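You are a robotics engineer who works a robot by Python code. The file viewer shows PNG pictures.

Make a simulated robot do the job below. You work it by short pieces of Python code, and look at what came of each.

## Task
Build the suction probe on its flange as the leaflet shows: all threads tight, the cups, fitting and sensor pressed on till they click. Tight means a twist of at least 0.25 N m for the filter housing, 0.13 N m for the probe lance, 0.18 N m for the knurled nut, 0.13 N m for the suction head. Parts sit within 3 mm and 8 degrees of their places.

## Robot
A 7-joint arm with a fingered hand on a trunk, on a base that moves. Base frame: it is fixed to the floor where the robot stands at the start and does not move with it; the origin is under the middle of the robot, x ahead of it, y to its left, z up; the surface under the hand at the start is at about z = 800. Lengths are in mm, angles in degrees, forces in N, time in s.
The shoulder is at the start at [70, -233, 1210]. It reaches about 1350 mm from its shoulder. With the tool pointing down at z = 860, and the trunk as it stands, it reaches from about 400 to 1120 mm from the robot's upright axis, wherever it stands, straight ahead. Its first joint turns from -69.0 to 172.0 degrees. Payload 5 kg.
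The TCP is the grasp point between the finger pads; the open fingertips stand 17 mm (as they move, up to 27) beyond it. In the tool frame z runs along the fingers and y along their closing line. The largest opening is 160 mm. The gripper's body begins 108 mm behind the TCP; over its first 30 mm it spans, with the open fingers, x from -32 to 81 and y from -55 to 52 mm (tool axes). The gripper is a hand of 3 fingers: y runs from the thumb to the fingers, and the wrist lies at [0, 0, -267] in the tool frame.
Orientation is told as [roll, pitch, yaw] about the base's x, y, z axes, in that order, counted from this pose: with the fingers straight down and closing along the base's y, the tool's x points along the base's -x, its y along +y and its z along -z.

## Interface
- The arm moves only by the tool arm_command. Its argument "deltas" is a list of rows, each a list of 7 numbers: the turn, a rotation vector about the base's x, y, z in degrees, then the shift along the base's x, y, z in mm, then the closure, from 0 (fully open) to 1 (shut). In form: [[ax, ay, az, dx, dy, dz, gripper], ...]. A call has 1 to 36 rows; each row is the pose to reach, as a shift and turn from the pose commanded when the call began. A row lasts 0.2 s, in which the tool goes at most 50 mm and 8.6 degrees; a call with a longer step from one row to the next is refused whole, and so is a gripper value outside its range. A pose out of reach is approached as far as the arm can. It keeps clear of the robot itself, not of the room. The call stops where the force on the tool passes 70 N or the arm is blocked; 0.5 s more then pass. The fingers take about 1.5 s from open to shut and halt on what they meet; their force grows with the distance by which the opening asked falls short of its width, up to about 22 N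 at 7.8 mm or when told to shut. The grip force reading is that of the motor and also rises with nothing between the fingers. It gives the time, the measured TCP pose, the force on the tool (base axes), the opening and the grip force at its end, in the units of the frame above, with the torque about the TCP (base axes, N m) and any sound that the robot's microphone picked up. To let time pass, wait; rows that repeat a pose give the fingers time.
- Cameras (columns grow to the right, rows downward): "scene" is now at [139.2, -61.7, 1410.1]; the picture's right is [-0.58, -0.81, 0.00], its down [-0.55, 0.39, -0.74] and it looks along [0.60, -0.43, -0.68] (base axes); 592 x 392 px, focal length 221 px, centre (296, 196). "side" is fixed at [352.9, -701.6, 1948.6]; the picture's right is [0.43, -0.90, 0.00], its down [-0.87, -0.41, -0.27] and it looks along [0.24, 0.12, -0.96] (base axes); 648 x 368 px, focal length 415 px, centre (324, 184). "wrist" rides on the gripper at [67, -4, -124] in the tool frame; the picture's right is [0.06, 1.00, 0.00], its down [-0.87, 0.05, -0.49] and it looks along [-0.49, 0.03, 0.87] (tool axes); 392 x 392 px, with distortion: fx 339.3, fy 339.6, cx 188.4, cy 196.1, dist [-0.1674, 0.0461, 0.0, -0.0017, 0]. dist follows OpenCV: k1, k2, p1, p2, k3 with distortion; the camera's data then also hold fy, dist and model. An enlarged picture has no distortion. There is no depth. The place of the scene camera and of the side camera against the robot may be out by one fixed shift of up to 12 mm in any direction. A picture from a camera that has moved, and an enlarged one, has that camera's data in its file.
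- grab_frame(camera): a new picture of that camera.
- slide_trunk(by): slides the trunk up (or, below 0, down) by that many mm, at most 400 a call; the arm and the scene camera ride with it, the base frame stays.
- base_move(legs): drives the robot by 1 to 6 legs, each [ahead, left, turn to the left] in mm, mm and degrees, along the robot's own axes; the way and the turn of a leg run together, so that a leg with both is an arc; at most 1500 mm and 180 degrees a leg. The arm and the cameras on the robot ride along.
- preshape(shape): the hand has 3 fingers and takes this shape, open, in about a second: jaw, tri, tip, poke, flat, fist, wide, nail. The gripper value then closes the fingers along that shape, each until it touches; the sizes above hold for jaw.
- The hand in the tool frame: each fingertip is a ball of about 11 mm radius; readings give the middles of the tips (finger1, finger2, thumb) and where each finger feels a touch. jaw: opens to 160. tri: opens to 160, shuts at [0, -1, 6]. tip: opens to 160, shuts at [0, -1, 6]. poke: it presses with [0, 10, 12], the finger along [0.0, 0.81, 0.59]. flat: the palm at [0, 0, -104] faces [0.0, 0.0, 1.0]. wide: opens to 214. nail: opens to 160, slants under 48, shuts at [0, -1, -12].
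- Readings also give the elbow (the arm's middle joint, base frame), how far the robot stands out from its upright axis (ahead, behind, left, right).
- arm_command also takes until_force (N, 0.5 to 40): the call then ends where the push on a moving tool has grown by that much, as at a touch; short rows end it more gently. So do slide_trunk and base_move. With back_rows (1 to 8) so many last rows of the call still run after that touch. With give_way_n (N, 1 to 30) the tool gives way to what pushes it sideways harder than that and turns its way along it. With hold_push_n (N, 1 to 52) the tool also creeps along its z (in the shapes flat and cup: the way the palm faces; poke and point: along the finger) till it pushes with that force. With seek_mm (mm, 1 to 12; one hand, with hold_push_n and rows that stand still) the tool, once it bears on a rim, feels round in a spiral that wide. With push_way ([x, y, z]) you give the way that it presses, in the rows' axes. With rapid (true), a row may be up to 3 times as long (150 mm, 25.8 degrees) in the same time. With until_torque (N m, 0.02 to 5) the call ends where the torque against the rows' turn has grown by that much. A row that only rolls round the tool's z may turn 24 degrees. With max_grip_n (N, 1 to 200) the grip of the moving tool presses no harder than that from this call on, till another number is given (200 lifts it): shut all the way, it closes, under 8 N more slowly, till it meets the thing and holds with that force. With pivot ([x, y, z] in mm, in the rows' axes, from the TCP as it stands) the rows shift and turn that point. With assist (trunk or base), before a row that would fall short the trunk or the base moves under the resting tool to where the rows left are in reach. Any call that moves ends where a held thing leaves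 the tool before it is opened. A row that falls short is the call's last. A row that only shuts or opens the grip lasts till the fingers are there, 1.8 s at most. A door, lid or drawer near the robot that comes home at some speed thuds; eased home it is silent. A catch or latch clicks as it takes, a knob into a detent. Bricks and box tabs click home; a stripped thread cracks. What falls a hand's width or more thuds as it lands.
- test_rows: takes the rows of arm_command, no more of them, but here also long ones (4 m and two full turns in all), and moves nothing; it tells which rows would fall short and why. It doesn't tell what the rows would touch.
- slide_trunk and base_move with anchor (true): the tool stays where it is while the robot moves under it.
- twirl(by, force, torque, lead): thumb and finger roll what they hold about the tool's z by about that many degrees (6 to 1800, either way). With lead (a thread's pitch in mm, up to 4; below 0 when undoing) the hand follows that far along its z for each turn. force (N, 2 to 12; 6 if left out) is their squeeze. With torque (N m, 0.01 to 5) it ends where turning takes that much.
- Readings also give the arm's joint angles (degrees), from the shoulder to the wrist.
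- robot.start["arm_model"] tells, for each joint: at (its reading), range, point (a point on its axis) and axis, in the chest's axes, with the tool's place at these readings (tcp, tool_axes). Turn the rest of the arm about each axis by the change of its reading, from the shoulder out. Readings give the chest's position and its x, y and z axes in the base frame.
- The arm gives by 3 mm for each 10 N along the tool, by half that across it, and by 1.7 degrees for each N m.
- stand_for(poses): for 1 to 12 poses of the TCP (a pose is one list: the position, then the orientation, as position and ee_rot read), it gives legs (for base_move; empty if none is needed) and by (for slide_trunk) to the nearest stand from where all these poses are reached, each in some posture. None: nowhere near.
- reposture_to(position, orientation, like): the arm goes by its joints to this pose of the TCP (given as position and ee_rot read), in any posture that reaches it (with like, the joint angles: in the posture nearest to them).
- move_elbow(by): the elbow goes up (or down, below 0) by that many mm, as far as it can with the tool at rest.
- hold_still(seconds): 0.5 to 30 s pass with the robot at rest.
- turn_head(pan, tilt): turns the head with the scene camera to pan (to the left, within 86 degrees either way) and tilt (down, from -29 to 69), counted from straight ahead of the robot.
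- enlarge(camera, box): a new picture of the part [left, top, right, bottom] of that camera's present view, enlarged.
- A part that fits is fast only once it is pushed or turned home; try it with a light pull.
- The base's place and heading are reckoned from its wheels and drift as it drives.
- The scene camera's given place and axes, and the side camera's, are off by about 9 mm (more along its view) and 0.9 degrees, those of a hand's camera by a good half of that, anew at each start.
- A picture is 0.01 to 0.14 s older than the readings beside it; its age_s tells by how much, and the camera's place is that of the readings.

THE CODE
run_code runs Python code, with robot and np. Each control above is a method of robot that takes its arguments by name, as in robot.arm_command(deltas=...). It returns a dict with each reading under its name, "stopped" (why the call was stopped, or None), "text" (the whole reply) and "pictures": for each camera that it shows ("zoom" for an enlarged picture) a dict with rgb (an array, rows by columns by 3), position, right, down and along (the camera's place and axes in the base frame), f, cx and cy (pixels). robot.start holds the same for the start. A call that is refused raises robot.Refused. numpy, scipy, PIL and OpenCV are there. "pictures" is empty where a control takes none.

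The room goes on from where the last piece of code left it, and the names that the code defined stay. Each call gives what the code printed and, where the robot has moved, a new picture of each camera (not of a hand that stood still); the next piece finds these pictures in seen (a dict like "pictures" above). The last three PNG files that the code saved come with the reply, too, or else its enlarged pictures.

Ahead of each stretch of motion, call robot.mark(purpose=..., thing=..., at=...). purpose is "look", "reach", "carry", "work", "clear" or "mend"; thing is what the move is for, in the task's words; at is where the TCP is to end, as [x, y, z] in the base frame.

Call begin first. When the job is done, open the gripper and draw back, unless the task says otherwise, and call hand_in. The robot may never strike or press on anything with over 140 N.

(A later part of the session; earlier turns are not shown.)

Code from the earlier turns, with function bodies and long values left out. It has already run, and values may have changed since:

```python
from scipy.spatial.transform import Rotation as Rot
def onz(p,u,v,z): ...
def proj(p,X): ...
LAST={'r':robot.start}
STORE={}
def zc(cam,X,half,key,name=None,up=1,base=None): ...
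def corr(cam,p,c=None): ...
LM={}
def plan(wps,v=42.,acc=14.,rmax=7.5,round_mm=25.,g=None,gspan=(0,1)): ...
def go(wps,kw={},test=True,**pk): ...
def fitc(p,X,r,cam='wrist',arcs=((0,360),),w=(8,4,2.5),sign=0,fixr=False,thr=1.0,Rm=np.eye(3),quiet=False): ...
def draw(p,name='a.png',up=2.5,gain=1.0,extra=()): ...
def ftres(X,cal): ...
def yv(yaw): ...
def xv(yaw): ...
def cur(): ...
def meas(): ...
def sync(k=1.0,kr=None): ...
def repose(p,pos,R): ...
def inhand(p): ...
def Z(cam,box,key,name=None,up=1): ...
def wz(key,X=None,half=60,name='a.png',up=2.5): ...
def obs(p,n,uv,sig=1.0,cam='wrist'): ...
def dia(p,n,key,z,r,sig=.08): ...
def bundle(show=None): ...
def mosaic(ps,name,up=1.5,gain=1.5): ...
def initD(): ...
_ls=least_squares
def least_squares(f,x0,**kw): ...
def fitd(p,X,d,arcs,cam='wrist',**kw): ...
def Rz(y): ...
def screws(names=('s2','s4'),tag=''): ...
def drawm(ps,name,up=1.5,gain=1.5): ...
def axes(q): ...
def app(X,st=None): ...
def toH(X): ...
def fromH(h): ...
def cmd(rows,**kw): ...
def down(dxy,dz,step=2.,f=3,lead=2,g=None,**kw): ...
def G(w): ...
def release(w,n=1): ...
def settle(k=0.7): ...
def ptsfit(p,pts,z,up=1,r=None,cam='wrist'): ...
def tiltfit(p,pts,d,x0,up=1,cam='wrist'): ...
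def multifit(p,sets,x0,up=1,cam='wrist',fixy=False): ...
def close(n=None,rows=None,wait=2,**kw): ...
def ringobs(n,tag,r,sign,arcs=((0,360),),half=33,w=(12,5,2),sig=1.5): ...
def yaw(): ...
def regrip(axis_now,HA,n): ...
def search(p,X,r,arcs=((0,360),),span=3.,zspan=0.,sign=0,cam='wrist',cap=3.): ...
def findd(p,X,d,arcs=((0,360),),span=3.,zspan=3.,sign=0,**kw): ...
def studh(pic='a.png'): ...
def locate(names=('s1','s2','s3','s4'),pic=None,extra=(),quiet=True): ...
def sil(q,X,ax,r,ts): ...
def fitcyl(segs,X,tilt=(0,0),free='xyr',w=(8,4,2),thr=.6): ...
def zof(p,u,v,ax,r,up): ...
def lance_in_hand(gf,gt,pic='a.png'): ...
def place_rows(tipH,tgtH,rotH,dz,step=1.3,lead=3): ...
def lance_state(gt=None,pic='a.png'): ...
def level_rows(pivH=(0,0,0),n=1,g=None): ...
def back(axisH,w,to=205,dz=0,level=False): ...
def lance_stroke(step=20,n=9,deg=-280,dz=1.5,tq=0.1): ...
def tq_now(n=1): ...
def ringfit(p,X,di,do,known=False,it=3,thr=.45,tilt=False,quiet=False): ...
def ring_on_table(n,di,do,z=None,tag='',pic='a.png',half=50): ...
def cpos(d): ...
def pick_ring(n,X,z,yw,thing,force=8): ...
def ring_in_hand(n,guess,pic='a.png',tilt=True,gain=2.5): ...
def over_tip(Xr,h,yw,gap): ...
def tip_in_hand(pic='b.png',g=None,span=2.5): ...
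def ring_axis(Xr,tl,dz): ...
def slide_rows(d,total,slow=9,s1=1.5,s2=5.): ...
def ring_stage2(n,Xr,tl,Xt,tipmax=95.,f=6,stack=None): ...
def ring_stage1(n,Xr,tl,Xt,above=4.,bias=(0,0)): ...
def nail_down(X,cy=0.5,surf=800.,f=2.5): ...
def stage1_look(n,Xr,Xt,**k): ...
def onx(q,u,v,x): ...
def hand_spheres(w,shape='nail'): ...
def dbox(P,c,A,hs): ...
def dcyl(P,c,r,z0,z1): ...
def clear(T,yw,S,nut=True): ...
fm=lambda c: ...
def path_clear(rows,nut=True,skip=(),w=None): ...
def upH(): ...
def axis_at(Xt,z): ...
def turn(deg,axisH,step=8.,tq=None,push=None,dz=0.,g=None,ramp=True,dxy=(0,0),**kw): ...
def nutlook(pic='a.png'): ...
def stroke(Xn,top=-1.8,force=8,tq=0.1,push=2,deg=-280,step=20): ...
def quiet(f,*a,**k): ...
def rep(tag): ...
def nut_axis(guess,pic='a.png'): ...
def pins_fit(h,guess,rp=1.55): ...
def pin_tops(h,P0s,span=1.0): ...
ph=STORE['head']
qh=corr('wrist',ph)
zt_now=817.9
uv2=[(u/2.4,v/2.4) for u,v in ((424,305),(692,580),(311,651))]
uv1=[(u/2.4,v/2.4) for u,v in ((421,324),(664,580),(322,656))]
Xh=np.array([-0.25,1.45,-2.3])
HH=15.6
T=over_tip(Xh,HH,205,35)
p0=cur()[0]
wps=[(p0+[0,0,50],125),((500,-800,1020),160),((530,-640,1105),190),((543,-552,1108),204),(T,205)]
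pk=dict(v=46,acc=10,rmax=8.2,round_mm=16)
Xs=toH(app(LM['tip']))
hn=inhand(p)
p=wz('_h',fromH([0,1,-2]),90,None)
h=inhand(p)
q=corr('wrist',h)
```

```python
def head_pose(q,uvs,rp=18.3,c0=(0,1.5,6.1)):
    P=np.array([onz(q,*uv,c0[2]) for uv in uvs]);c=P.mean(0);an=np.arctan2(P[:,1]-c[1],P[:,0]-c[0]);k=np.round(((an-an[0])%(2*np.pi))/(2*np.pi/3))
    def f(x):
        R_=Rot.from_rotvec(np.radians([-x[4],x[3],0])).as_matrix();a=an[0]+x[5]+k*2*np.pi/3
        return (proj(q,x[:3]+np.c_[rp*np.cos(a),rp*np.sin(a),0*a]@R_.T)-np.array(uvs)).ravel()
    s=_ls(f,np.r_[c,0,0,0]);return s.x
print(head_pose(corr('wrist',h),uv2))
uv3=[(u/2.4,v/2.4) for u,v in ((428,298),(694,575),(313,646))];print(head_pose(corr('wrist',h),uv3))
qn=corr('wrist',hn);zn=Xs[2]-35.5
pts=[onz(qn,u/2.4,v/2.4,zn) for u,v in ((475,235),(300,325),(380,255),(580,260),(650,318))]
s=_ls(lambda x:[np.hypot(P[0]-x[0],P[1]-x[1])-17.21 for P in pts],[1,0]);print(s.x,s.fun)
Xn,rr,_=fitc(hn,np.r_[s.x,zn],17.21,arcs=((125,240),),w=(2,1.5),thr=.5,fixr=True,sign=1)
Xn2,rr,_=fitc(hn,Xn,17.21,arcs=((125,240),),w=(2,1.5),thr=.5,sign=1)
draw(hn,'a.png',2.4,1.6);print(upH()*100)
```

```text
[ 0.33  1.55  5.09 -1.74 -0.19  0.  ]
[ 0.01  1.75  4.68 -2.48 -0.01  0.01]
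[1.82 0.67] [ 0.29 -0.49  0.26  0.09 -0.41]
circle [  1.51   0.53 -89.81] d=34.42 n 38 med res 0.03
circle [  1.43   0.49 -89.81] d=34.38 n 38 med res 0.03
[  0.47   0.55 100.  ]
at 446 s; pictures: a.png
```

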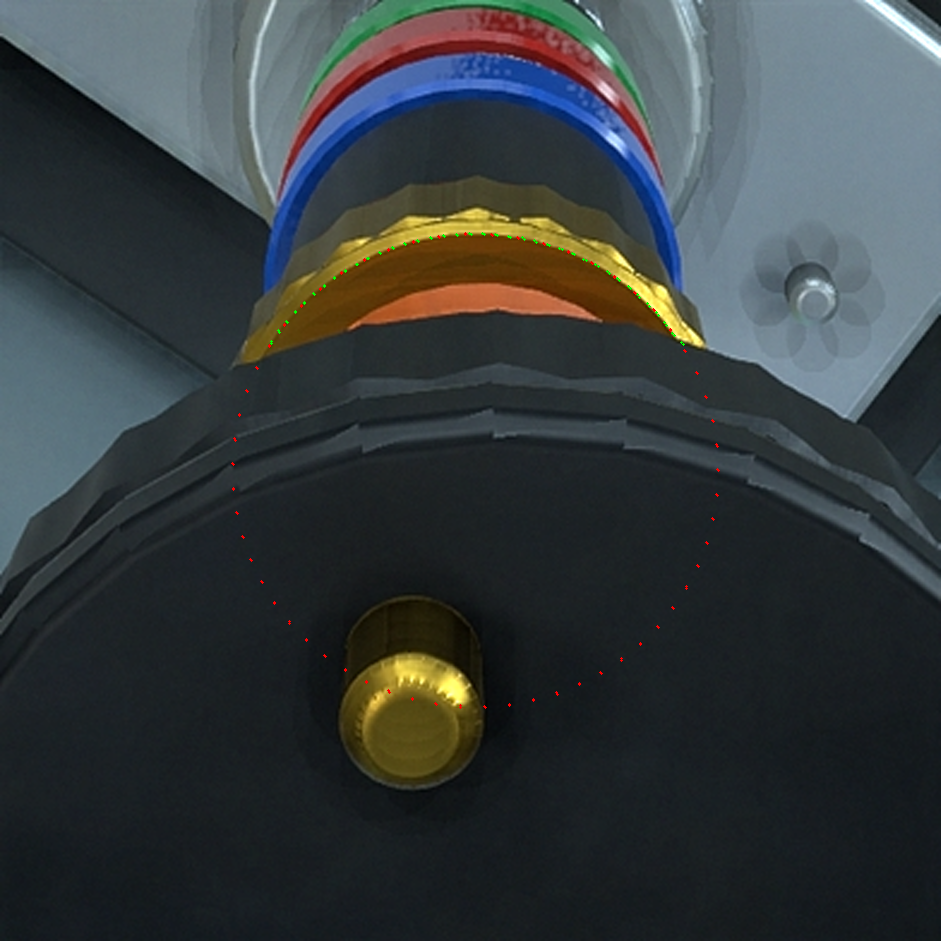

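```python
holeH=np.array([-0.25,1.6,-18.3]);bias_s=np.array([0.64,0.26,0]);up0=upH()
d=fromH([1.9,-0.9,0])-cur()[0]+[0.5,0.9,0]
r=go([(cur()[0]+d+[0,0,-32.5],yaw())],v=9,acc=4)
settle();locate();Xs=toH(app(LM['tip']));print('tip by screws',Xs,'with bias',Xs+bias_s,'tilt change*226',(upH()-up0)*226)
p=wz('_w',fromH([0,0,-95]),50,None);hn2=inhand(p);draw(hn2,'a.png',2.4,1.6)
```

```text
time: 447.6 | position: [541.9, -540.6, 1058.9] | ee_rot: [0.1, -0.2, -155.4] | wrist_force: [0.4, -0.8, 0.2] | ft_torque: [-0.01, 0.0, -0.04] | grip_width: 48.8 | grasp_force: 8.7 | fingertips: [[16.1, 36.1, 5.9], [-14.3, 35.8, 7.3], [-0.4, -35.8, 4.8]] | touch: [[11.4, 28.0, 6.6], [-12.4, 28.8, 7.1], [0.7, -26.3, 4.5]] | joint angles: [113.9, 48.4, -120.0, 131.6, -71.5, 3.9, -135.0] | elbow: [352.3, -890.5, 1558.6] | joints allow a turn about the tool's z of: [300.0, -30.0]
   meas-cmd [-0.55  0.26  0.32] [-0.17  0.14 -0.4 ] stopped: None
settle [-0.91  0.21  0.92] -> [ 541.81 -540.71 1059.23]
station [ 0.81  0.72 -0.22 -0.03  0.01  0.1 ] ['s2', 's3'] res 0.9785491547644748
tip by screws [ -0.9    3.43 -22.44] with bias [ -0.26   3.69 -22.44] tilt change*226 [-0.   -0.39  0.  ]
at 448 s; pictures: scene, wrist, side, a.png
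```

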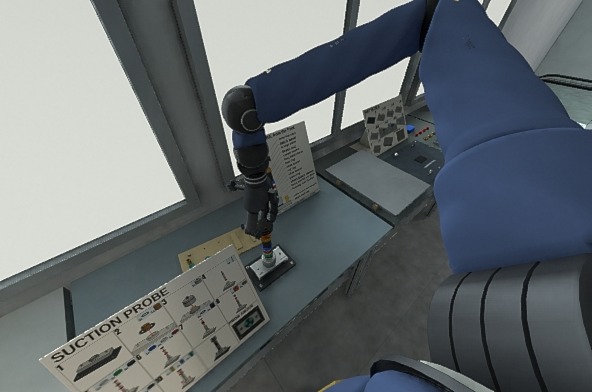

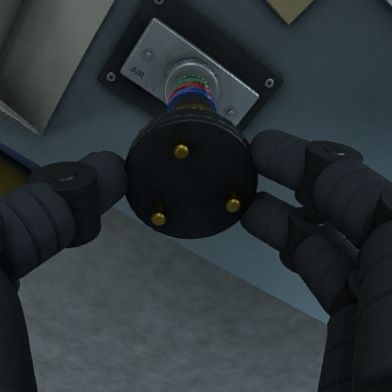

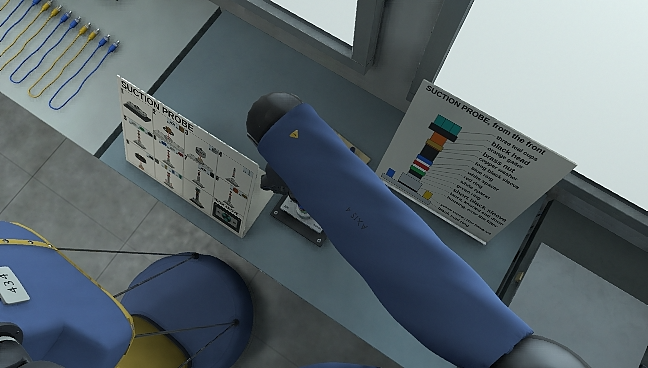

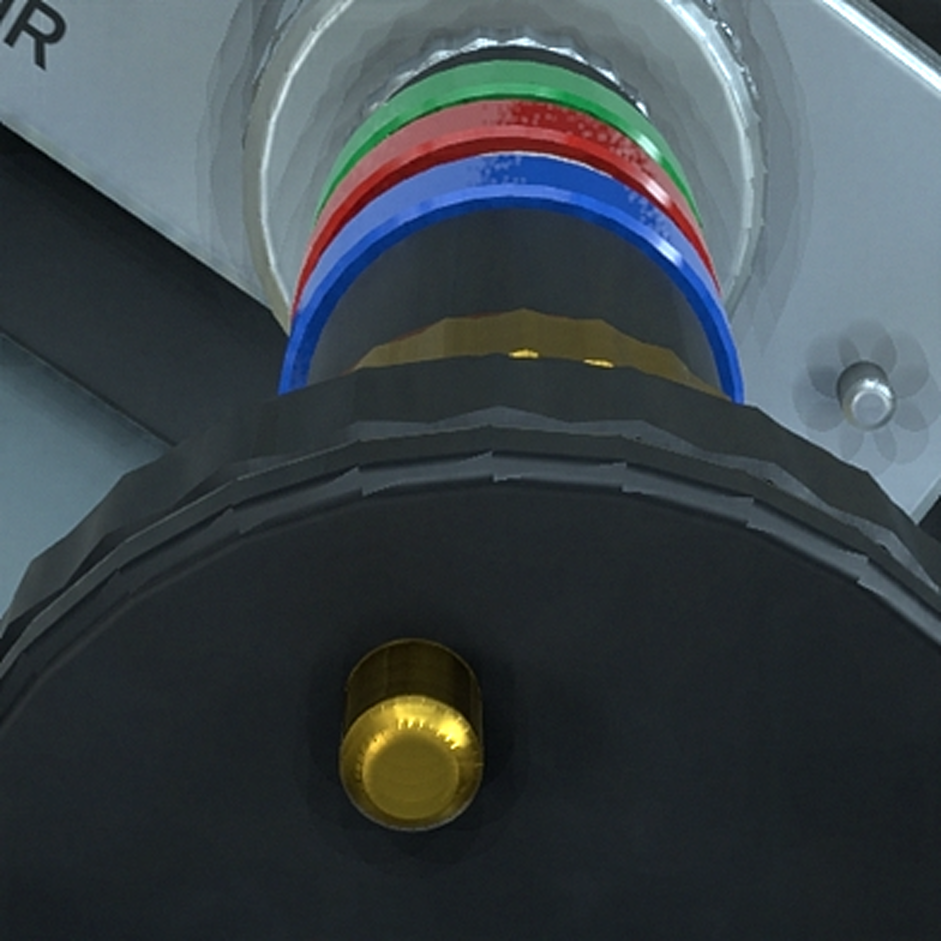

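```python
A=onz(corr('wrist',hn),477/2.4,177/2.4,-54.31-46.8);B=onz(corr('wrist',hn2),522/2.4,310/2.4,Xs[2]-46.8);print(A,B,B-A,'-> tip',np.array([1.65,0.70])+(B-A)[:2])
```

```text
[ -17.04   -0.6  -101.11] [-18.75   2.13 -69.24] [-1.71  2.73 31.87] -> tip [-0.06  3.43]
at 448 s; pictures: none, as the robot has not moved
```

```python
d=fromH([0.15,1.8,0])-cur()[0]
r=down(d[:2],13,step=1.0,f=2.5)
settle();locate();Xs=toH(app(LM['tip']));print('tip by screws',Xs,'with bias',Xs+bias_s,'in the hole by',Xs[2]-holeH[2])
p=wz('_h',fromH([0,1,-2]),90,None);h=inhand(p);draw(h,'a.png',2.4,2.0)
```

```text
time: 449.6 | position: [541.8, -542.3, 1052.3] | ee_rot: [0.2, -0.2, -155.4] | wrist_force: [-0.2, 1.9, -0.8] | ft_torque: [0.05, -0.03, 0.03] | grip_width: 48.5 | grasp_force: 9.4 | fingertips: [[15.4, 34.6, 5.2], [-14.1, 34.4, 6.5], [-0.4, -35.8, 4.8]] | touch: [[10.6, 28.7, 6.0], [-13.1, 26.5, 5.8], [1.5, -27.1, 5.3]] | joint angles: [113.2, 48.6, -120.1, 131.3, -71.4, 3.2, -135.5] | elbow: [352.5, -892.1, 1553.4] | joints allow a turn about the tool's z of: [310.0, -30.0] | stopped in row 8: the force on the tool changed by as much as was asked; the commanded pose now lies on the row's line, as far along as the tool got
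   meas-cmd [-0.64  0.11  6.07] [-0.27  0.1  -0.4 ] stopped: stopped in row 8: the force on the tool changed by as much as was asked; the commanded pose now lies on the row's line, as far along as the tool got
settle [-0.7  -0.37  0.07] -> [ 541.94 -542.67 1052.35]
station [ 1.34  0.12 -0.14 -0.    0.03  0.11] ['s2', 's3'] res 0.8817623594065935
tip by screws [ -1.02   1.05 -15.16] with bias [ -0.38   1.31 -15.16] in the hole by 3.1371180257154325
at 450 s; pictures: scene, wrist, side, a.png
```

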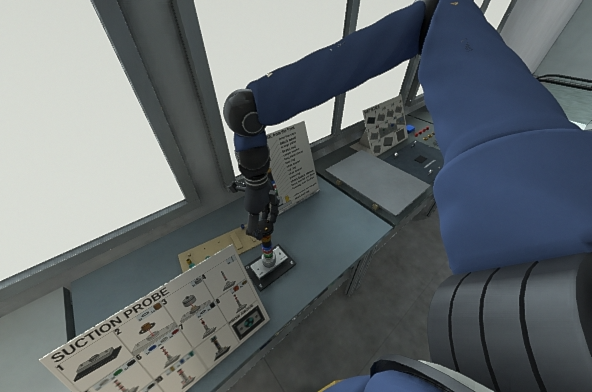

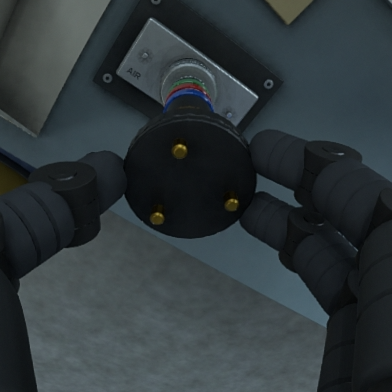

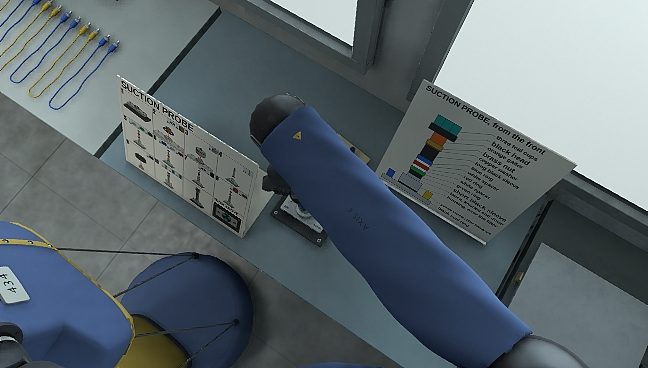

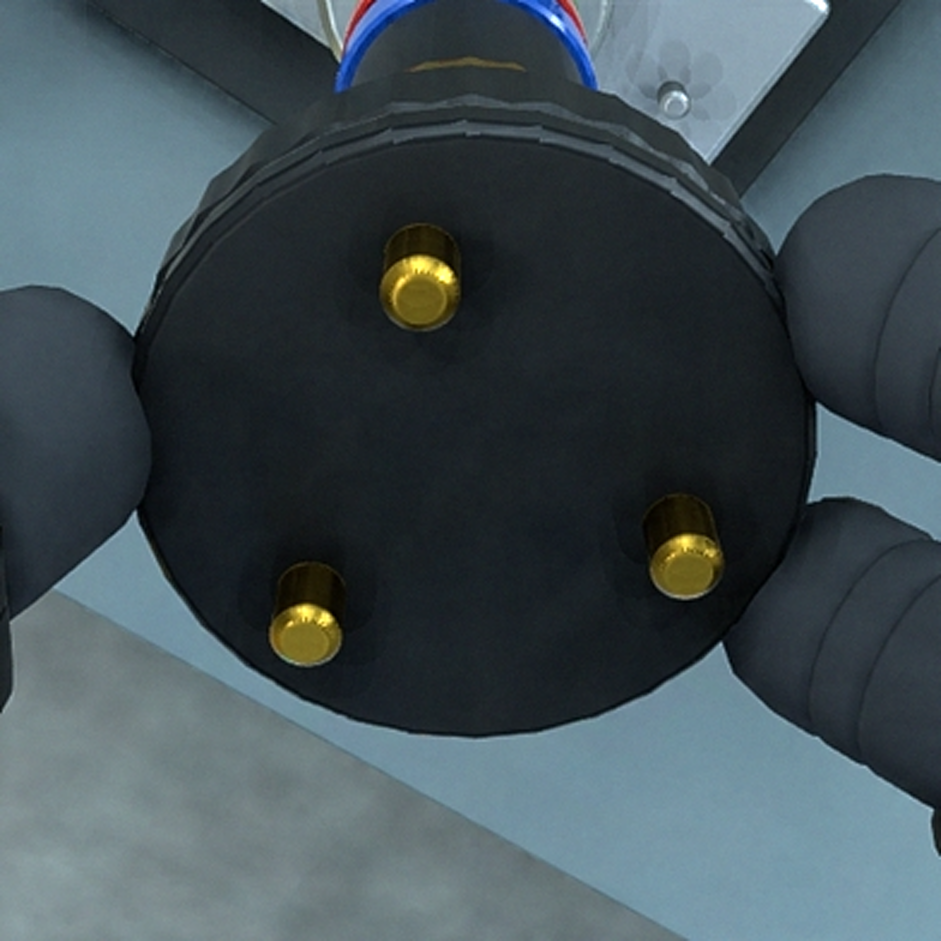

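```python
robot.mark(purpose='work',thing='suction head',at=(cur()[0]-[0,0,8]).tolist())
HA=np.array([-0.3,1.5])
r=turn(-280,HA,step=18,tq=0.1,push=2,dxy=(0,0.4))
def headlook(pic='a.png',g=None):
    settle();g=Xh if g is None else g
    p=wz('_h',fromH([0,1,-2]),90,None);h=inhand(p)
    X=search(h,g,27.7,arcs=((-45,45),(135,235)),span=3,cap=2.)
    X,rf,_=fitc(h,X,27.7,arcs=((-45,45),(135,235)),w=(2.5,1.2),thr=.2);draw(h,pic,1.8,2.0)
    locate();Xs=toH(app(LM['tip']));print('tip by screws',Xs)
    return X,rf,Xs
X,rf,Xs=headlook()
```

```text
time: 454.2 | position: [542.4, -545.1, 1050.2] | ee_rot: [0.3, 0.2, -75.2] | wrist_force: [-0.6, 2.4, 1.5] | ft_torque: [0.02, -0.03, 0.03] | grip_width: 47.8 | grasp_force: 9.3 | fingertips: [[14.9, 35.1, 7.2], [-14.1, 34.4, 6.5], [-0.4, -35.8, 4.8]] | touch: [[10.8, 27.6, 5.6], [-13.0, 27.3, 6.5], [1.8, -26.5, 4.7]] | joint angles: [99.7, 52.6, -102.4, 131.1, -82.5, 1.0, 143.1] | elbow: [341.5, -913.1, 1469.1] | joints allow a turn about the tool's z of: [30.0, -310.0]
   turned -280 meas-cmd [ 0.92 -0.92  0.  ] [ 0.27 -0.24 -0.2 ]
settle [ 0.48 -1.38  0.76] -> [ 541.81 -545.14 1050.73]
circle [-0.19  1.38 -2.3 ] d=55.36 n 64 med res 0.10
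station [ 1.28 -0.16 -0.36  0.01  0.08 -0.03] ['s1', 's4'] res 0.48022429340047285
tip by screws [  0.34   0.8  -13.59]
at 454 s; pictures: scene, wrist, side, a.png
```

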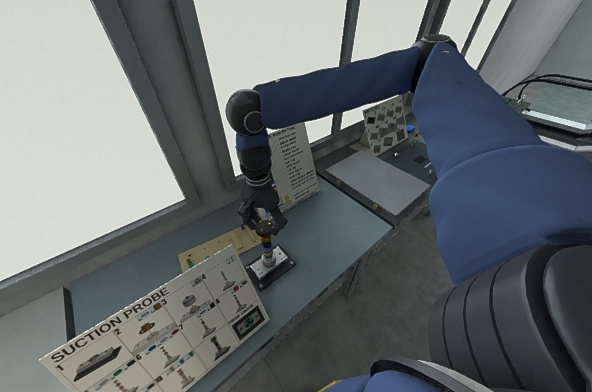

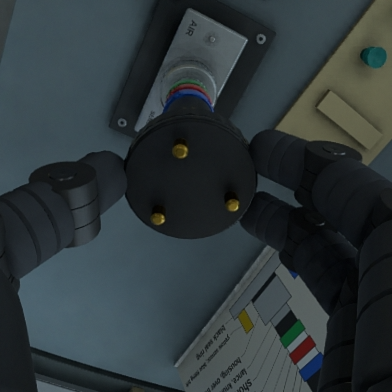

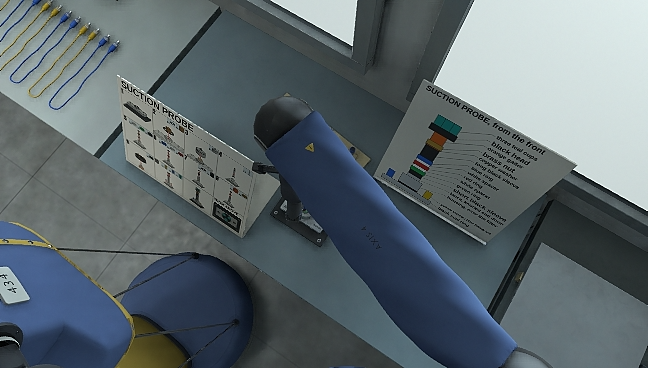

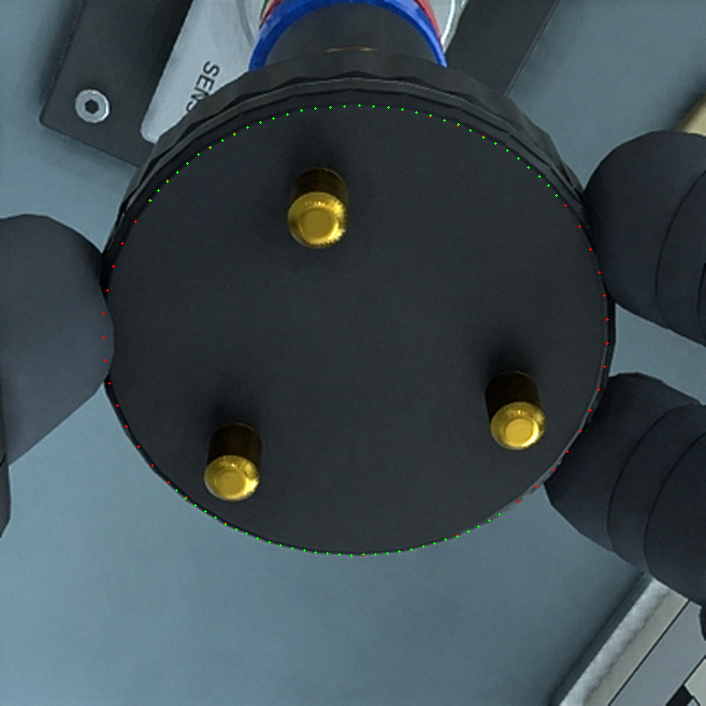

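```python
r=back(X[:2],68,dz=-0.5)
Xh=np.array([-0.2,1.4,-1.3]);X,rf,Xs=headlook()
```

```text
time: 455.3 | position: [542.0, -545.0, 1049.6] | ee_rot: [0.2, 0.3, -75.0] | wrist_force: [-0.4, 0.3, 1.1] | mean force: [-0.03, 0.55, 0.79] | ft_torque: [-0.01, -0.02, 0.01] | grip_width: 66.1 | grasp_force: 0.0 | fingertips: [[14.9, 43.8, 7.4], [-14.7, 43.4, 7.0], [-0.1, -45.6, 3.9]] | joint angles: [99.6, 52.5, -102.4, 131.1, -82.5, 0.9, 143.0] | elbow: [342.6, -913.5, 1465.7] | joints allow a turn about the tool's z of: [30.0, -310.0]
   meas-cmd [ 0.19  0.14 -1.13] [ 0.34 -0.12 -0.  ] stopped: None
time: 458.7 | position: [542.5, -542.5, 1048.5] | ee_rot: [0.0, -0.1, -155.0] | wrist_force: [-0.1, 0.3, -0.5] | ft_torque: [0.03, 0.01, 0.01] | grip_width: 66.4 | grasp_force: 0.0 | fingertips: [[14.9, 43.8, 7.4], [-14.7, 43.4, 7.0], [-0.1, -45.6, 3.9]] | joint angles: [111.5, 49.1, -118.4, 131.3, -72.4, 2.6, -136.0] | elbow: [346.9, -896.3, 1542.8] | joints allow a turn about the tool's z of: [310.0, -30.0]
   turned 280.0 meas-cmd [ 0.16  0.93 -1.73] [-0.04  0.09  0.  ]
settle [-0.64  0.68 -0.66] -> [ 541.9  -542.96 1049.77]
circle [-0.59  1.41 -1.3 ] d=56.02 n 64 med res 0.05
station [ 0.41 -0.11  0.32  0.    0.03 -0.03] ['s2', 's3'] res 0.40455845733943835
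tip by screws [ -1.25   1.76 -12.07]
at 459 s; pictures: scene, wrist, side, a.png
```

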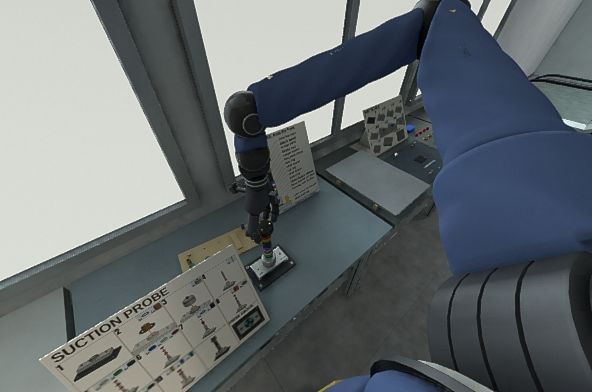

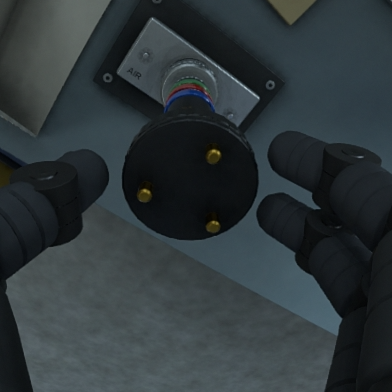

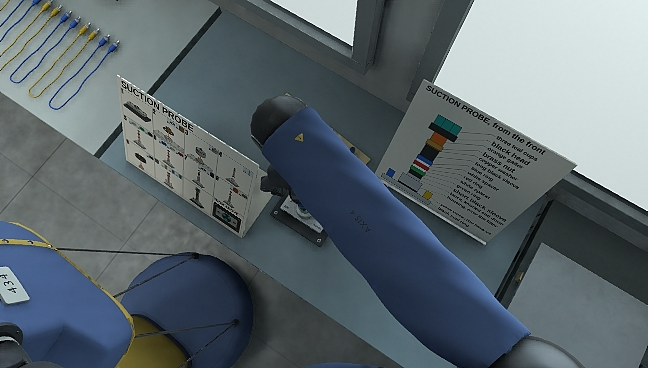

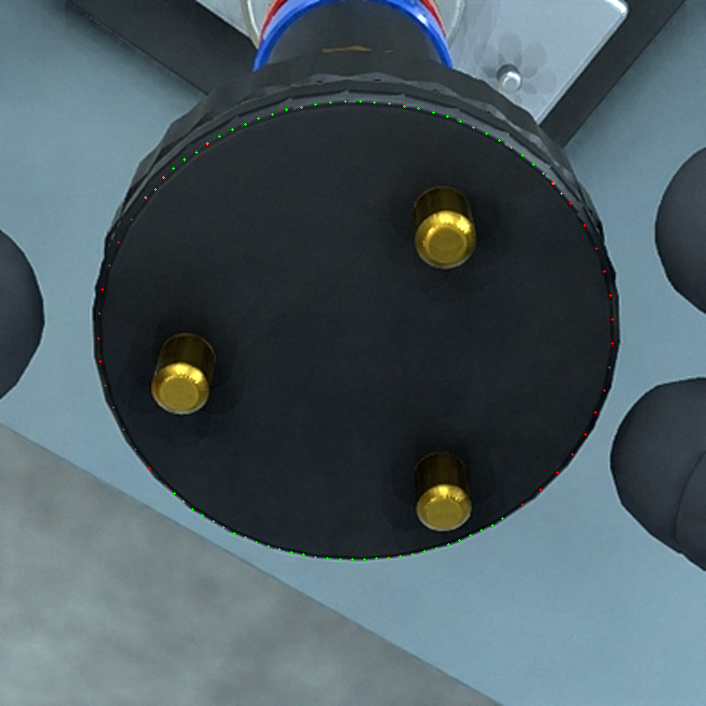

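```python
HA=np.array([-0.3,1.4])
def head_now(X,rf):
    o=np.array([-67,-4,124.]);return o+(X-o)*27.8/rf
for i in range(3):
    Xc=head_now(X,rf);assert np.abs(Xc[:2]-HA).max()<3
    r=quiet(stroke,Xc,top=-0.5,force=8,step=20);rep('stroke')
    X,rf,Xs=quiet(headlook);Xc=head_now(X,rf);print('  head',Xc,'top over tip %.1f'%(Xc[2]-Xs[2]),'yaw',yaw())
    if r['stopped']: break
    quiet(back,Xc[:2],66,dz=1.0);rep('back')
    X,rf,Xs=quiet(headlook);Xc=head_now(X,rf);print('  head',Xc,'top over tip %.1f'%(Xc[2]-Xs[2]))
```

```text
stroke t 464.8 pos [543.9, -544.6, 1047.9] rot [-0.2, 0.2, -75.6] F [-2.9, 0.3, 2.1] T [0.02, 0.01, 0.05] w 50.6 j5 -83.5 | None
  head [ 0.27  0.68 -0.95] top over tip 9.7 yaw -75.00000000000001
back t 469.8 pos [542.7, -543.7, 1048.5] rot [0.2, 0.0, -155.1] F [0.2, -0.6, 0.0] T [-0.01, -0.02, 0.01] w 65.5 j5 -71.4 | None
  head [-0.46 -0.04 -0.45] top over tip 10.4
stroke t 475.8 pos [543.2, -544.6, 1045.9] rot [-0.1, 0.0, -75.5] F [-2.1, -0.5, 2.0] T [0.04, 0.03, 0.04] w 49.1 j5 -82.9 | None
  head [ 0.31  1.15 -1.72] top over tip 7.8 yaw -75.00000000000001
back t 480.3 pos [541.7, -542.6, 1046.1] rot [0.1, 0.0, -155.0] F [0.3, -0.6, 0.2] T [-0.01, 0.0, 0.0] w 65.5 j5 -72.7 | None
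  head [-0.56  1.14 -0.04] top over tip 8.9
stroke t 485.8 pos [542.9, -546.1, 1043.7] rot [0.2, 0.1, -39.1] F [0.0, -2.1, 0.0] T [-0.05, 0.02, -0.24] w 48.9 j5 -83.0 | stopped in row 14: the torque grew by the amount asked; the commanded pose is now the measured one
  head [-0.32  1.75 -0.9 ] top over tip 5.8 yaw -39.10022070334437
at 486 s; pictures: scene, wrist, side, a.png
```

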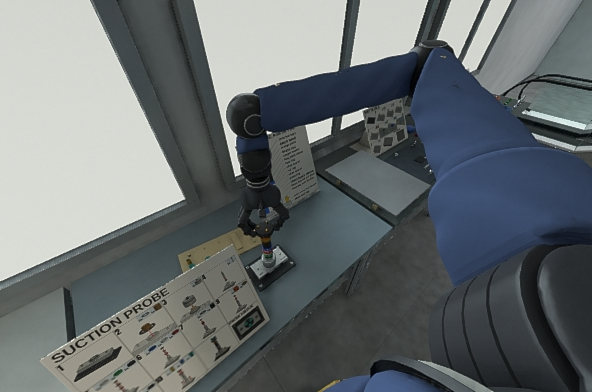

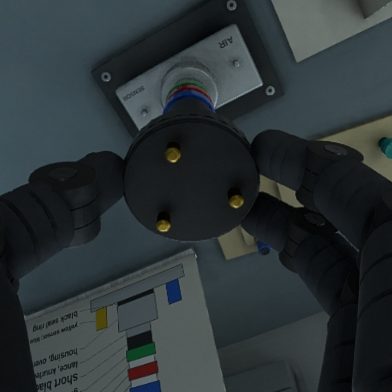

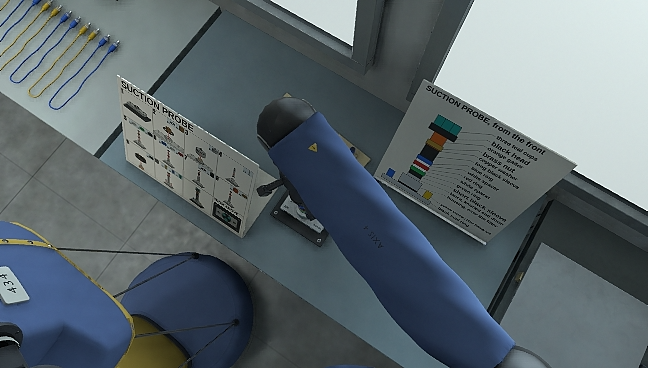

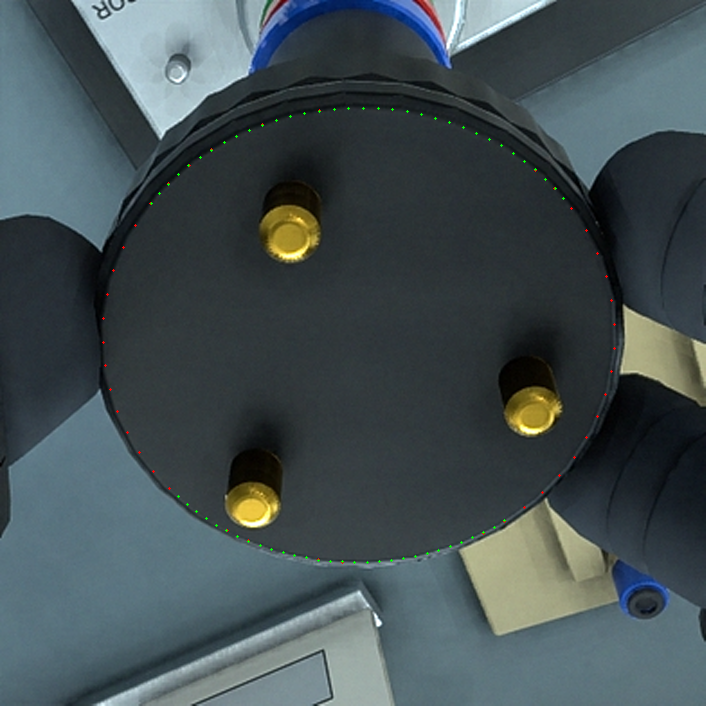

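```python
print(LAST['r']['text'])
r=turn(-30,[-0.3,1.6],step=1.5,tq=0.45,ramp=False,max_grip_n=11,dxy=(0,-0.3))
```

```text
time: 485.8
position: [542.9, -546.1, 1043.7]
ee_rot: [0.2, 0.1, -39.1]
wrist_force: [0.0, -2.1, 0.0]
ft_torque: [-0.05, 0.02, -0.24]
grip_width: 48.9
grasp_force: 7.9
shape: tri
fingertips: [[15.1, 35.7, 7.0], [-14.7, 35.2, 6.0], [-0.3, -36.1, 4.7]]
touch: [[12.6, 27.9, 5.2], [-12.0, 28.0, 4.6], [0.0, -27.1, 4.2]]
joint angles: [98.0, 52.5, -101.5, 130.5, -83.0, 0.2, 106.5]
elbow: [341.1, -916.2, 1458.5]
joints allow a turn about the tool's z of: [60.0, -270.0]
trunk travel left (down, up): [-806.0, 134.0]
robot x, y, heading: [28.3, -192.2, -10.1]
stands out: [635.0, 280.0, 280.0, 749.0]
chest position: [29.2, -198.8, 1415.2]
chest axes: [[0.9847, -0.1745, -0.004], [0.1745, 0.9846, 0.0048], [0.0031, -0.0054, 1.0]]
head pan, tilt: [-35.8, 42.3]
stopped in row 14: the torque grew by the amount asked; the commanded pose is now the measured one
time: 489.9 | position: [541.3, -545.1, 1043.0] | ee_rot: [0.0, 0.4, -54.5] | wrist_force: [-1.3, 1.2, 0.0] | ft_torque: [0.04, -0.01, 0.31] | grip_width: 49.9 | grasp_force: 11.0 | fingertips: [[15.7, 34.5, 5.8], [-14.7, 35.2, 6.0], [-0.3, -36.1, 4.7]] | touch: [[12.5, 28.3, 5.6], [-11.6, 28.2, 5.8], [0.2, -27.4, 3.1]] | joint angles: [110.1, 49.9, -117.7, 130.9, -72.5, 1.9, 122.6] | elbow: [343.5, -901.7, 1533.5] | joints allow a turn about the tool's z of: [50.0, -290.0] | stopped in row 13: the torque grew by the amount asked; the commanded pose is now the measured one
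   turned -15.4 meas-cmd [-1.23  0.81  0.  ] [0.33 0.23 0.  ]
at 490 s; pictures: scene, wrist, side
```

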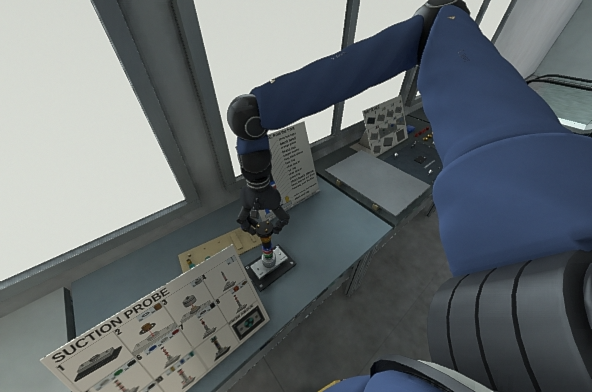

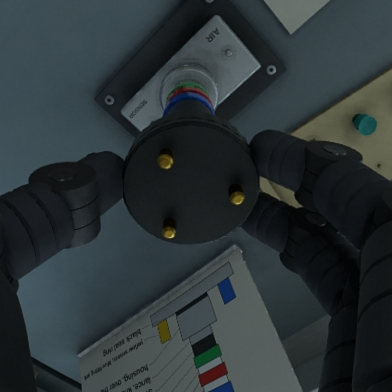

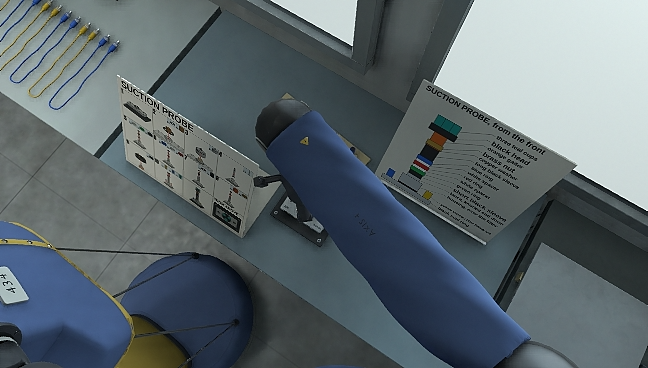

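```python
robot.mark(purpose='clear',thing='suction head',at=cur()[0].tolist())
r=cmd(release(68),max_grip_n=8)
settle();locate()
p=wz('head_on',fromH([0,1,-2]),90,None);h=inhand(p);draw(h,'a.png',2.4,2.0)
pc=wz('_c',LM['cup3']-[0,0,12],24,None);draw(pc,'b.png',1.6,2.)
pc=zc('side',LM['cup2']-[0,0,12],16,'_d',None);draw(pc,'c.png',1.6,1.6)
```

```text
time: 491.1 | position: [541.7, -544.9, 1043.5] | ee_rot: [0.0, 0.5, -55.0] | wrist_force: [0.5, 0.3, 0.3] | mean force: [-0.58, 0.59, -0.12] | ft_torque: [0.0, 0.01, 0.0] | grip_width: 67.3 | grasp_force: 0.1 | fingertips: [[15.4, 43.6, 5.8], [-15.4, 44.1, 6.1], [-0.3, -45.6, 4.8]] | joint angles: [110.1, 49.9, -117.7, 130.9, -72.5, 2.0, 123.1] | elbow: [345.5, -900.7, 1533.7] | joints allow a turn about the tool's z of: [50.0, -290.0]
   meas-cmd [-0.83  1.01  0.5 ] [ 0.41  0.29 -0.5 ] stopped: None
settle [-0.17  0.88  0.64] -> [ 542.41 -545.29 1043.45]
station [ 0.45 -0.66 -0.43  0.04 -0.04  0.19] ['s1', 's4'] res 1.7482620019735957
at 491 s; pictures: scene, wrist, side, a.png, b.png, c.png
```

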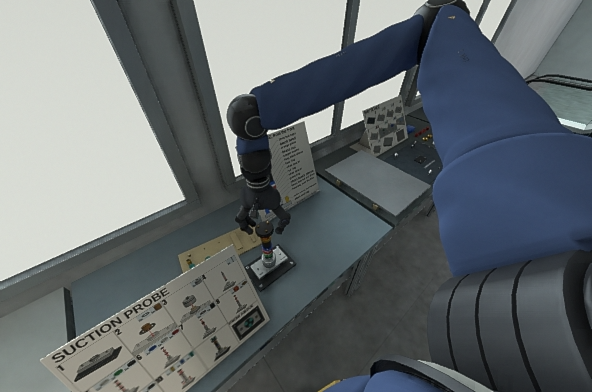

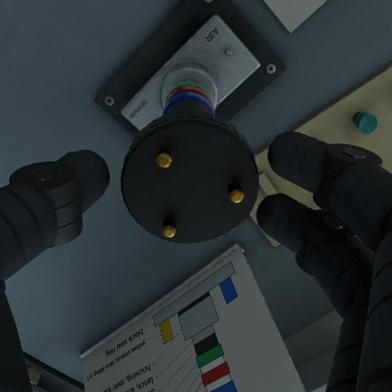

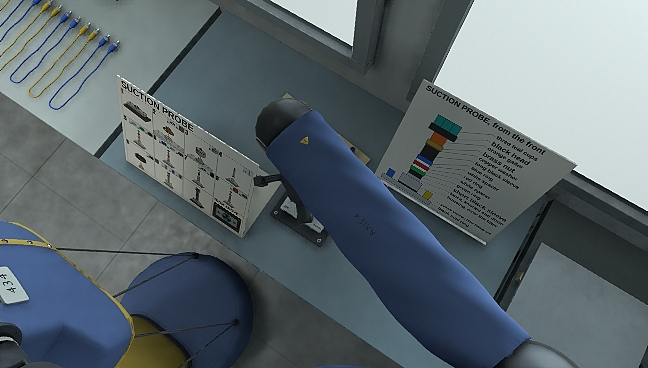

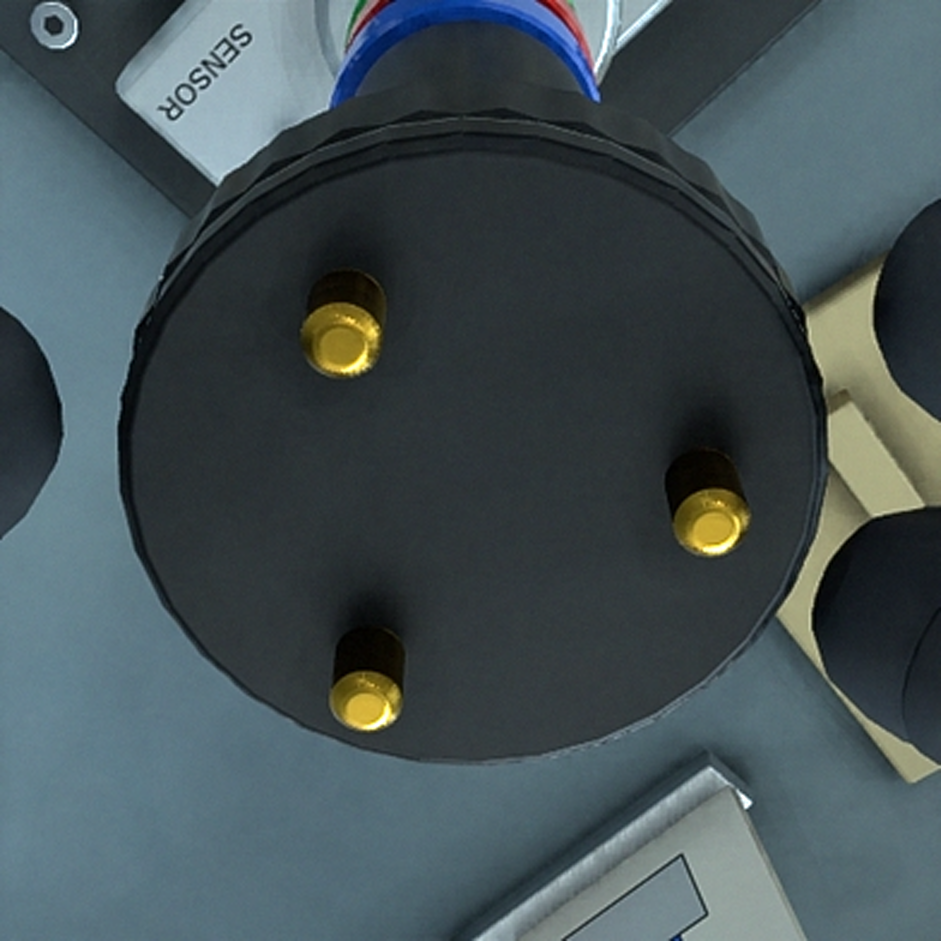

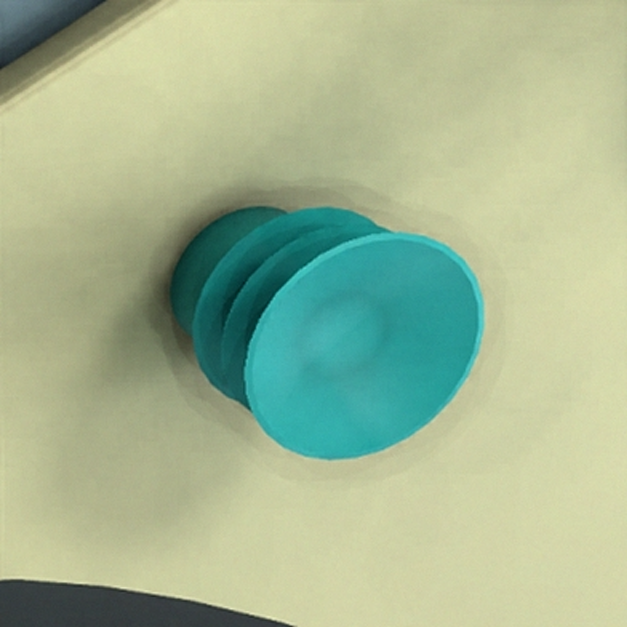

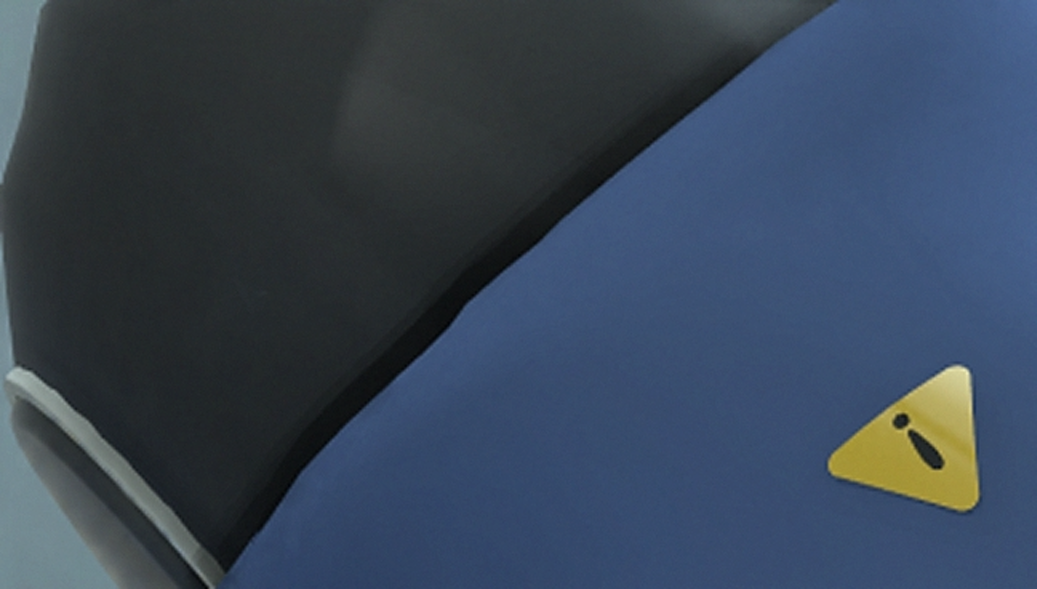

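```python
q=corr('wrist',h);uvs=[(u/2.4,v/2.4) for u,v in ((341,346),(712,530),(366,708))]
P=np.array([onz(q,*uv,7.) for uv in uvs]);c=P.mean(0);k=18.3/np.linalg.norm(P-c,axis=1).mean();o=q['position'];P=o+(P-o)*k;c=P.mean(0)
print(c,np.linalg.norm(P-c,axis=1),'top z',fromH(c),'tip screws',toH(app(LM['tip'])))
angs=[(np.degrees(np.arctan2(*(P_-c)[1::-1]))+LAST['r']['ee_rot'][2])%360 for P_ in P];print(angs)
pc=STORE['_c'];qc=corr('wrist',pc)
Xc=onz(qc,366/1.6,346/1.6,832.7);Xc,rc,_=fitc(pc,Xc,10.7,w=(6,3))
def prof(pts):
    def f(x): return [np.linalg.norm(onz(qc,u/1.6,v/1.6,x[0])[:2]-Xc[:2])-x[1] for u,v in pts]
    s=_ls(f,[820,8]);return s.x[0]-808.5,2*s.x[1],np.abs(s.fun).max()
print('crest2',prof([(385,230),(340,224),(290,238),(250,272),(226,320),(221,355),(232,388)]))
print('crest1',prof([(370,218),(325,207),(280,214),(235,245),(203,290),(194,330),(203,370),(225,397)]))
print('base',prof([(285,210),(250,207),(210,224),(182,255),(171,290),(180,322)]))
```

```text
[-0.78  1.26  9.69] [18.37 18.22 18.31] top z [ 542.98 -543.92 1053.13] tip screws [ 1.14  1.44 -6.08]
[np.float64(160.08276280960743), np.float64(40.14885293977066), np.float64(280.52863255888167)]
circle [ 713.1  -449.68  832.7 ] d=21.48 n 120 med res 0.21
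crest2 (np.float64(16.21981297694913), np.float64(18.90484852159451), np.float64(0.20284316719793694))
crest1 (np.float64(11.407160144766408), np.float64(19.653113461184407), np.float64(0.18428683159290848))
base (np.float64(-0.03652632044941129), np.float64(13.806203827495617), np.float64(0.04575654763577219))
at 491 s; pictures: none, as the robot has not moved
```

```python
AX=np.array([543.96,-544.48]);PINS={k:np.r_[AX+18.3*np.array([np.cos(np.radians(a)),np.sin(np.radians(a))]),1052.6] for k,a in (('A',40.2),('B',160.2),('C',280.3))};print(PINS)
yw=-40;T=LM['cup3']-4*yv(yw);T[2]=875;p0=cur()[0]
wps=[(p0+[0,0,42],yaw()),((630,-540,1085),-50),((705,-480,960),-42),((712,-455,905),yw),(T,yw)]
pk=dict(v=44,acc=11,round_mm=14,g=G(34),gspan=(.35,.9))
rows=plan(wps,**pk);c=path_clear(rows,nut=False);print(len(rows),c['leaf'],c['lbase'],c['lance'])
robot.mark(purpose='reach',thing='teal cup',at=T.tolist())
r=go(wps,**pk)
settle()
p=wz('cup3',LM['cup3']-[0,0,6],42,None);Xc=findd(p,LM['cup3'],21.4,span=4,zspan=2);draw(p,'a.png',2,1.8)
```

```text
{'A': array([ 557.94, -532.67, 1052.6 ]), 'B': array([ 526.74, -538.28, 1052.6 ]), 'C': array([ 547.23, -562.49, 1052.6 ])}
12 (56.9, [542.0, -545.0, 1049.0], -54) (123.0, [711.0, -453.0, 875.0], -40) (23.1, [542.0, -545.0, 1049.0], -54)
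time: 494.0 | position: [712.2, -452.5, 874.5] | ee_rot: [-0.1, 0.2, -40.7] | wrist_force: [0.5, -0.1, -0.4] | ft_torque: [-0.05, -0.05, -0.01] | grip_width: 33.7 | grasp_force: 0.0 | fingertips: [[14.7, 26.4, 6.7], [-15.2, 26.1, 5.8], [0.6, -25.7, 4.7]] | joint angles: [96.8, 28.4, -123.4, 103.4, -59.4, -0.9, 103.4] | elbow: [511.8, -755.2, 1458.6] | joints allow a turn about the tool's z of: [70.0, -280.0]
   meas-cmd [ 0.88  0.68 -0.5 ] [ 0.05  0.22 -0.7 ] stopped: None
settle [0.06 0.79 0.34] -> [ 711.36 -452.63  875.24]
circle d=21.40 (21.37 at z=832.7) -> [ 713.36 -449.69  832.46]
at 494 s; pictures: scene, wrist, side, a.png
```

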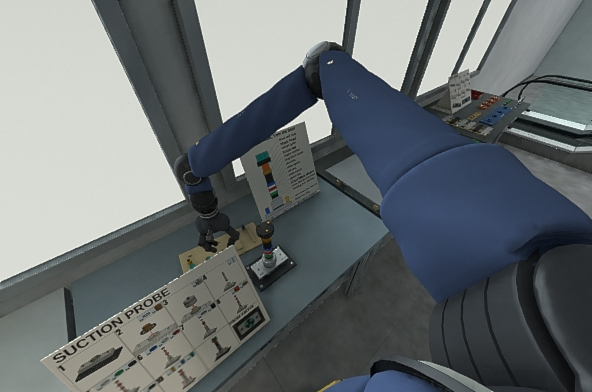

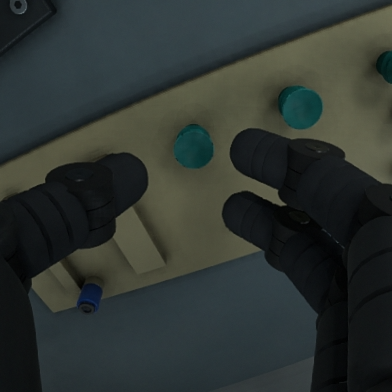

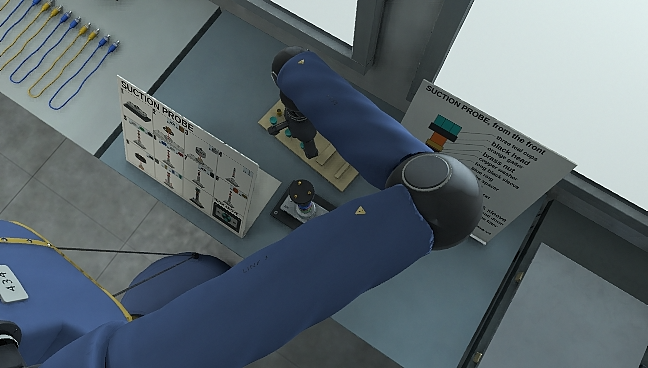

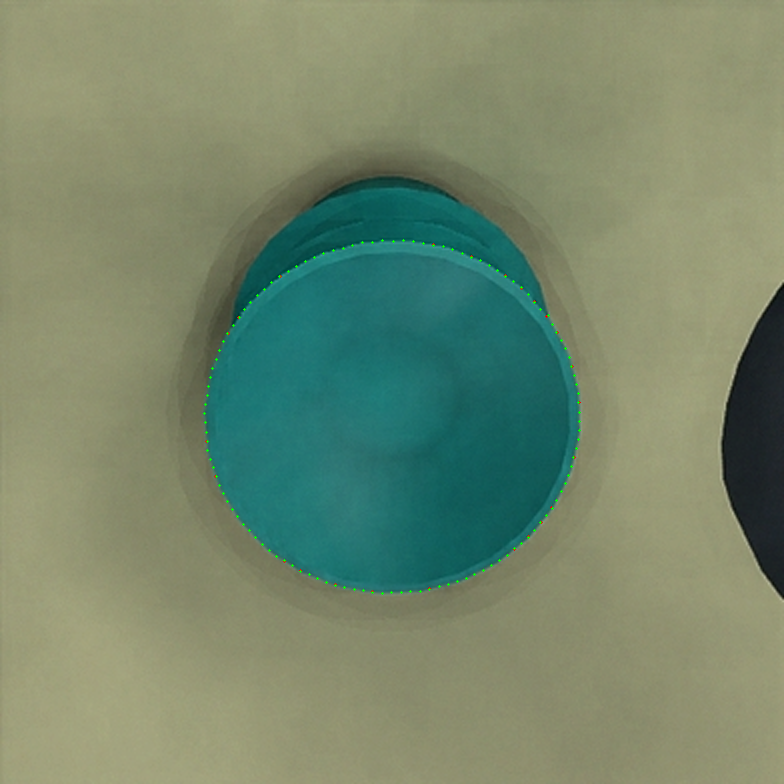

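```python
T=Xc-2.8*yv(yaw());T[2]=835.5
r=go([(T,yaw())],v=14,acc=6,g=G(28))
settle()
def cup_in_hand(g,pic='a.png',half=50,arcs=((0,360),)):
    p=wz('_cup',fromH(g-[0,0,6]),half,None);h=inhand(p)
    X=search(h,g,10.7,arcs=arcs,span=3.,zspan=2,cap=1.5);X=fitd(h,X,21.4,arcs,w=(3,2),thr=.3)
    if pic: draw(h,pic,2,1.8)
    return X,h
Xr,h=cup_in_hand(toH(Xc))
```

```text
time: 495.5 | position: [711.0, -452.1, 834.6] | ee_rot: [0.0, 0.2, -40.7] | wrist_force: [0.9, -0.2, -0.3] | ft_torque: [0.02, 0.04, 0.04] | grip_width: 26.7 | grasp_force: 0.0 | fingertips: [[14.2, 22.6, 6.5], [-15.4, 22.7, 6.2], [-0.6, -22.2, 4.3]] | joint angles: [94.2, 27.5, -124.6, 101.3, -57.2, -2.7, 102.4] | elbow: [518.8, -750.3, 1428.0] | joints allow a turn about the tool's z of: [70.0, -280.0]
   meas-cmd [-0.56 -0.27 -0.9 ] [ 0.13  0.15 -0.7 ] stopped: None
settle [-0.8  -0.28 -1.4 ] -> [ 711.   -452.03  834.52]
circle d=21.40 (21.46 at z=-2.1) -> [ 0.94  2.72 -1.74]
at 495 s; pictures: scene, wrist, side, a.png
```

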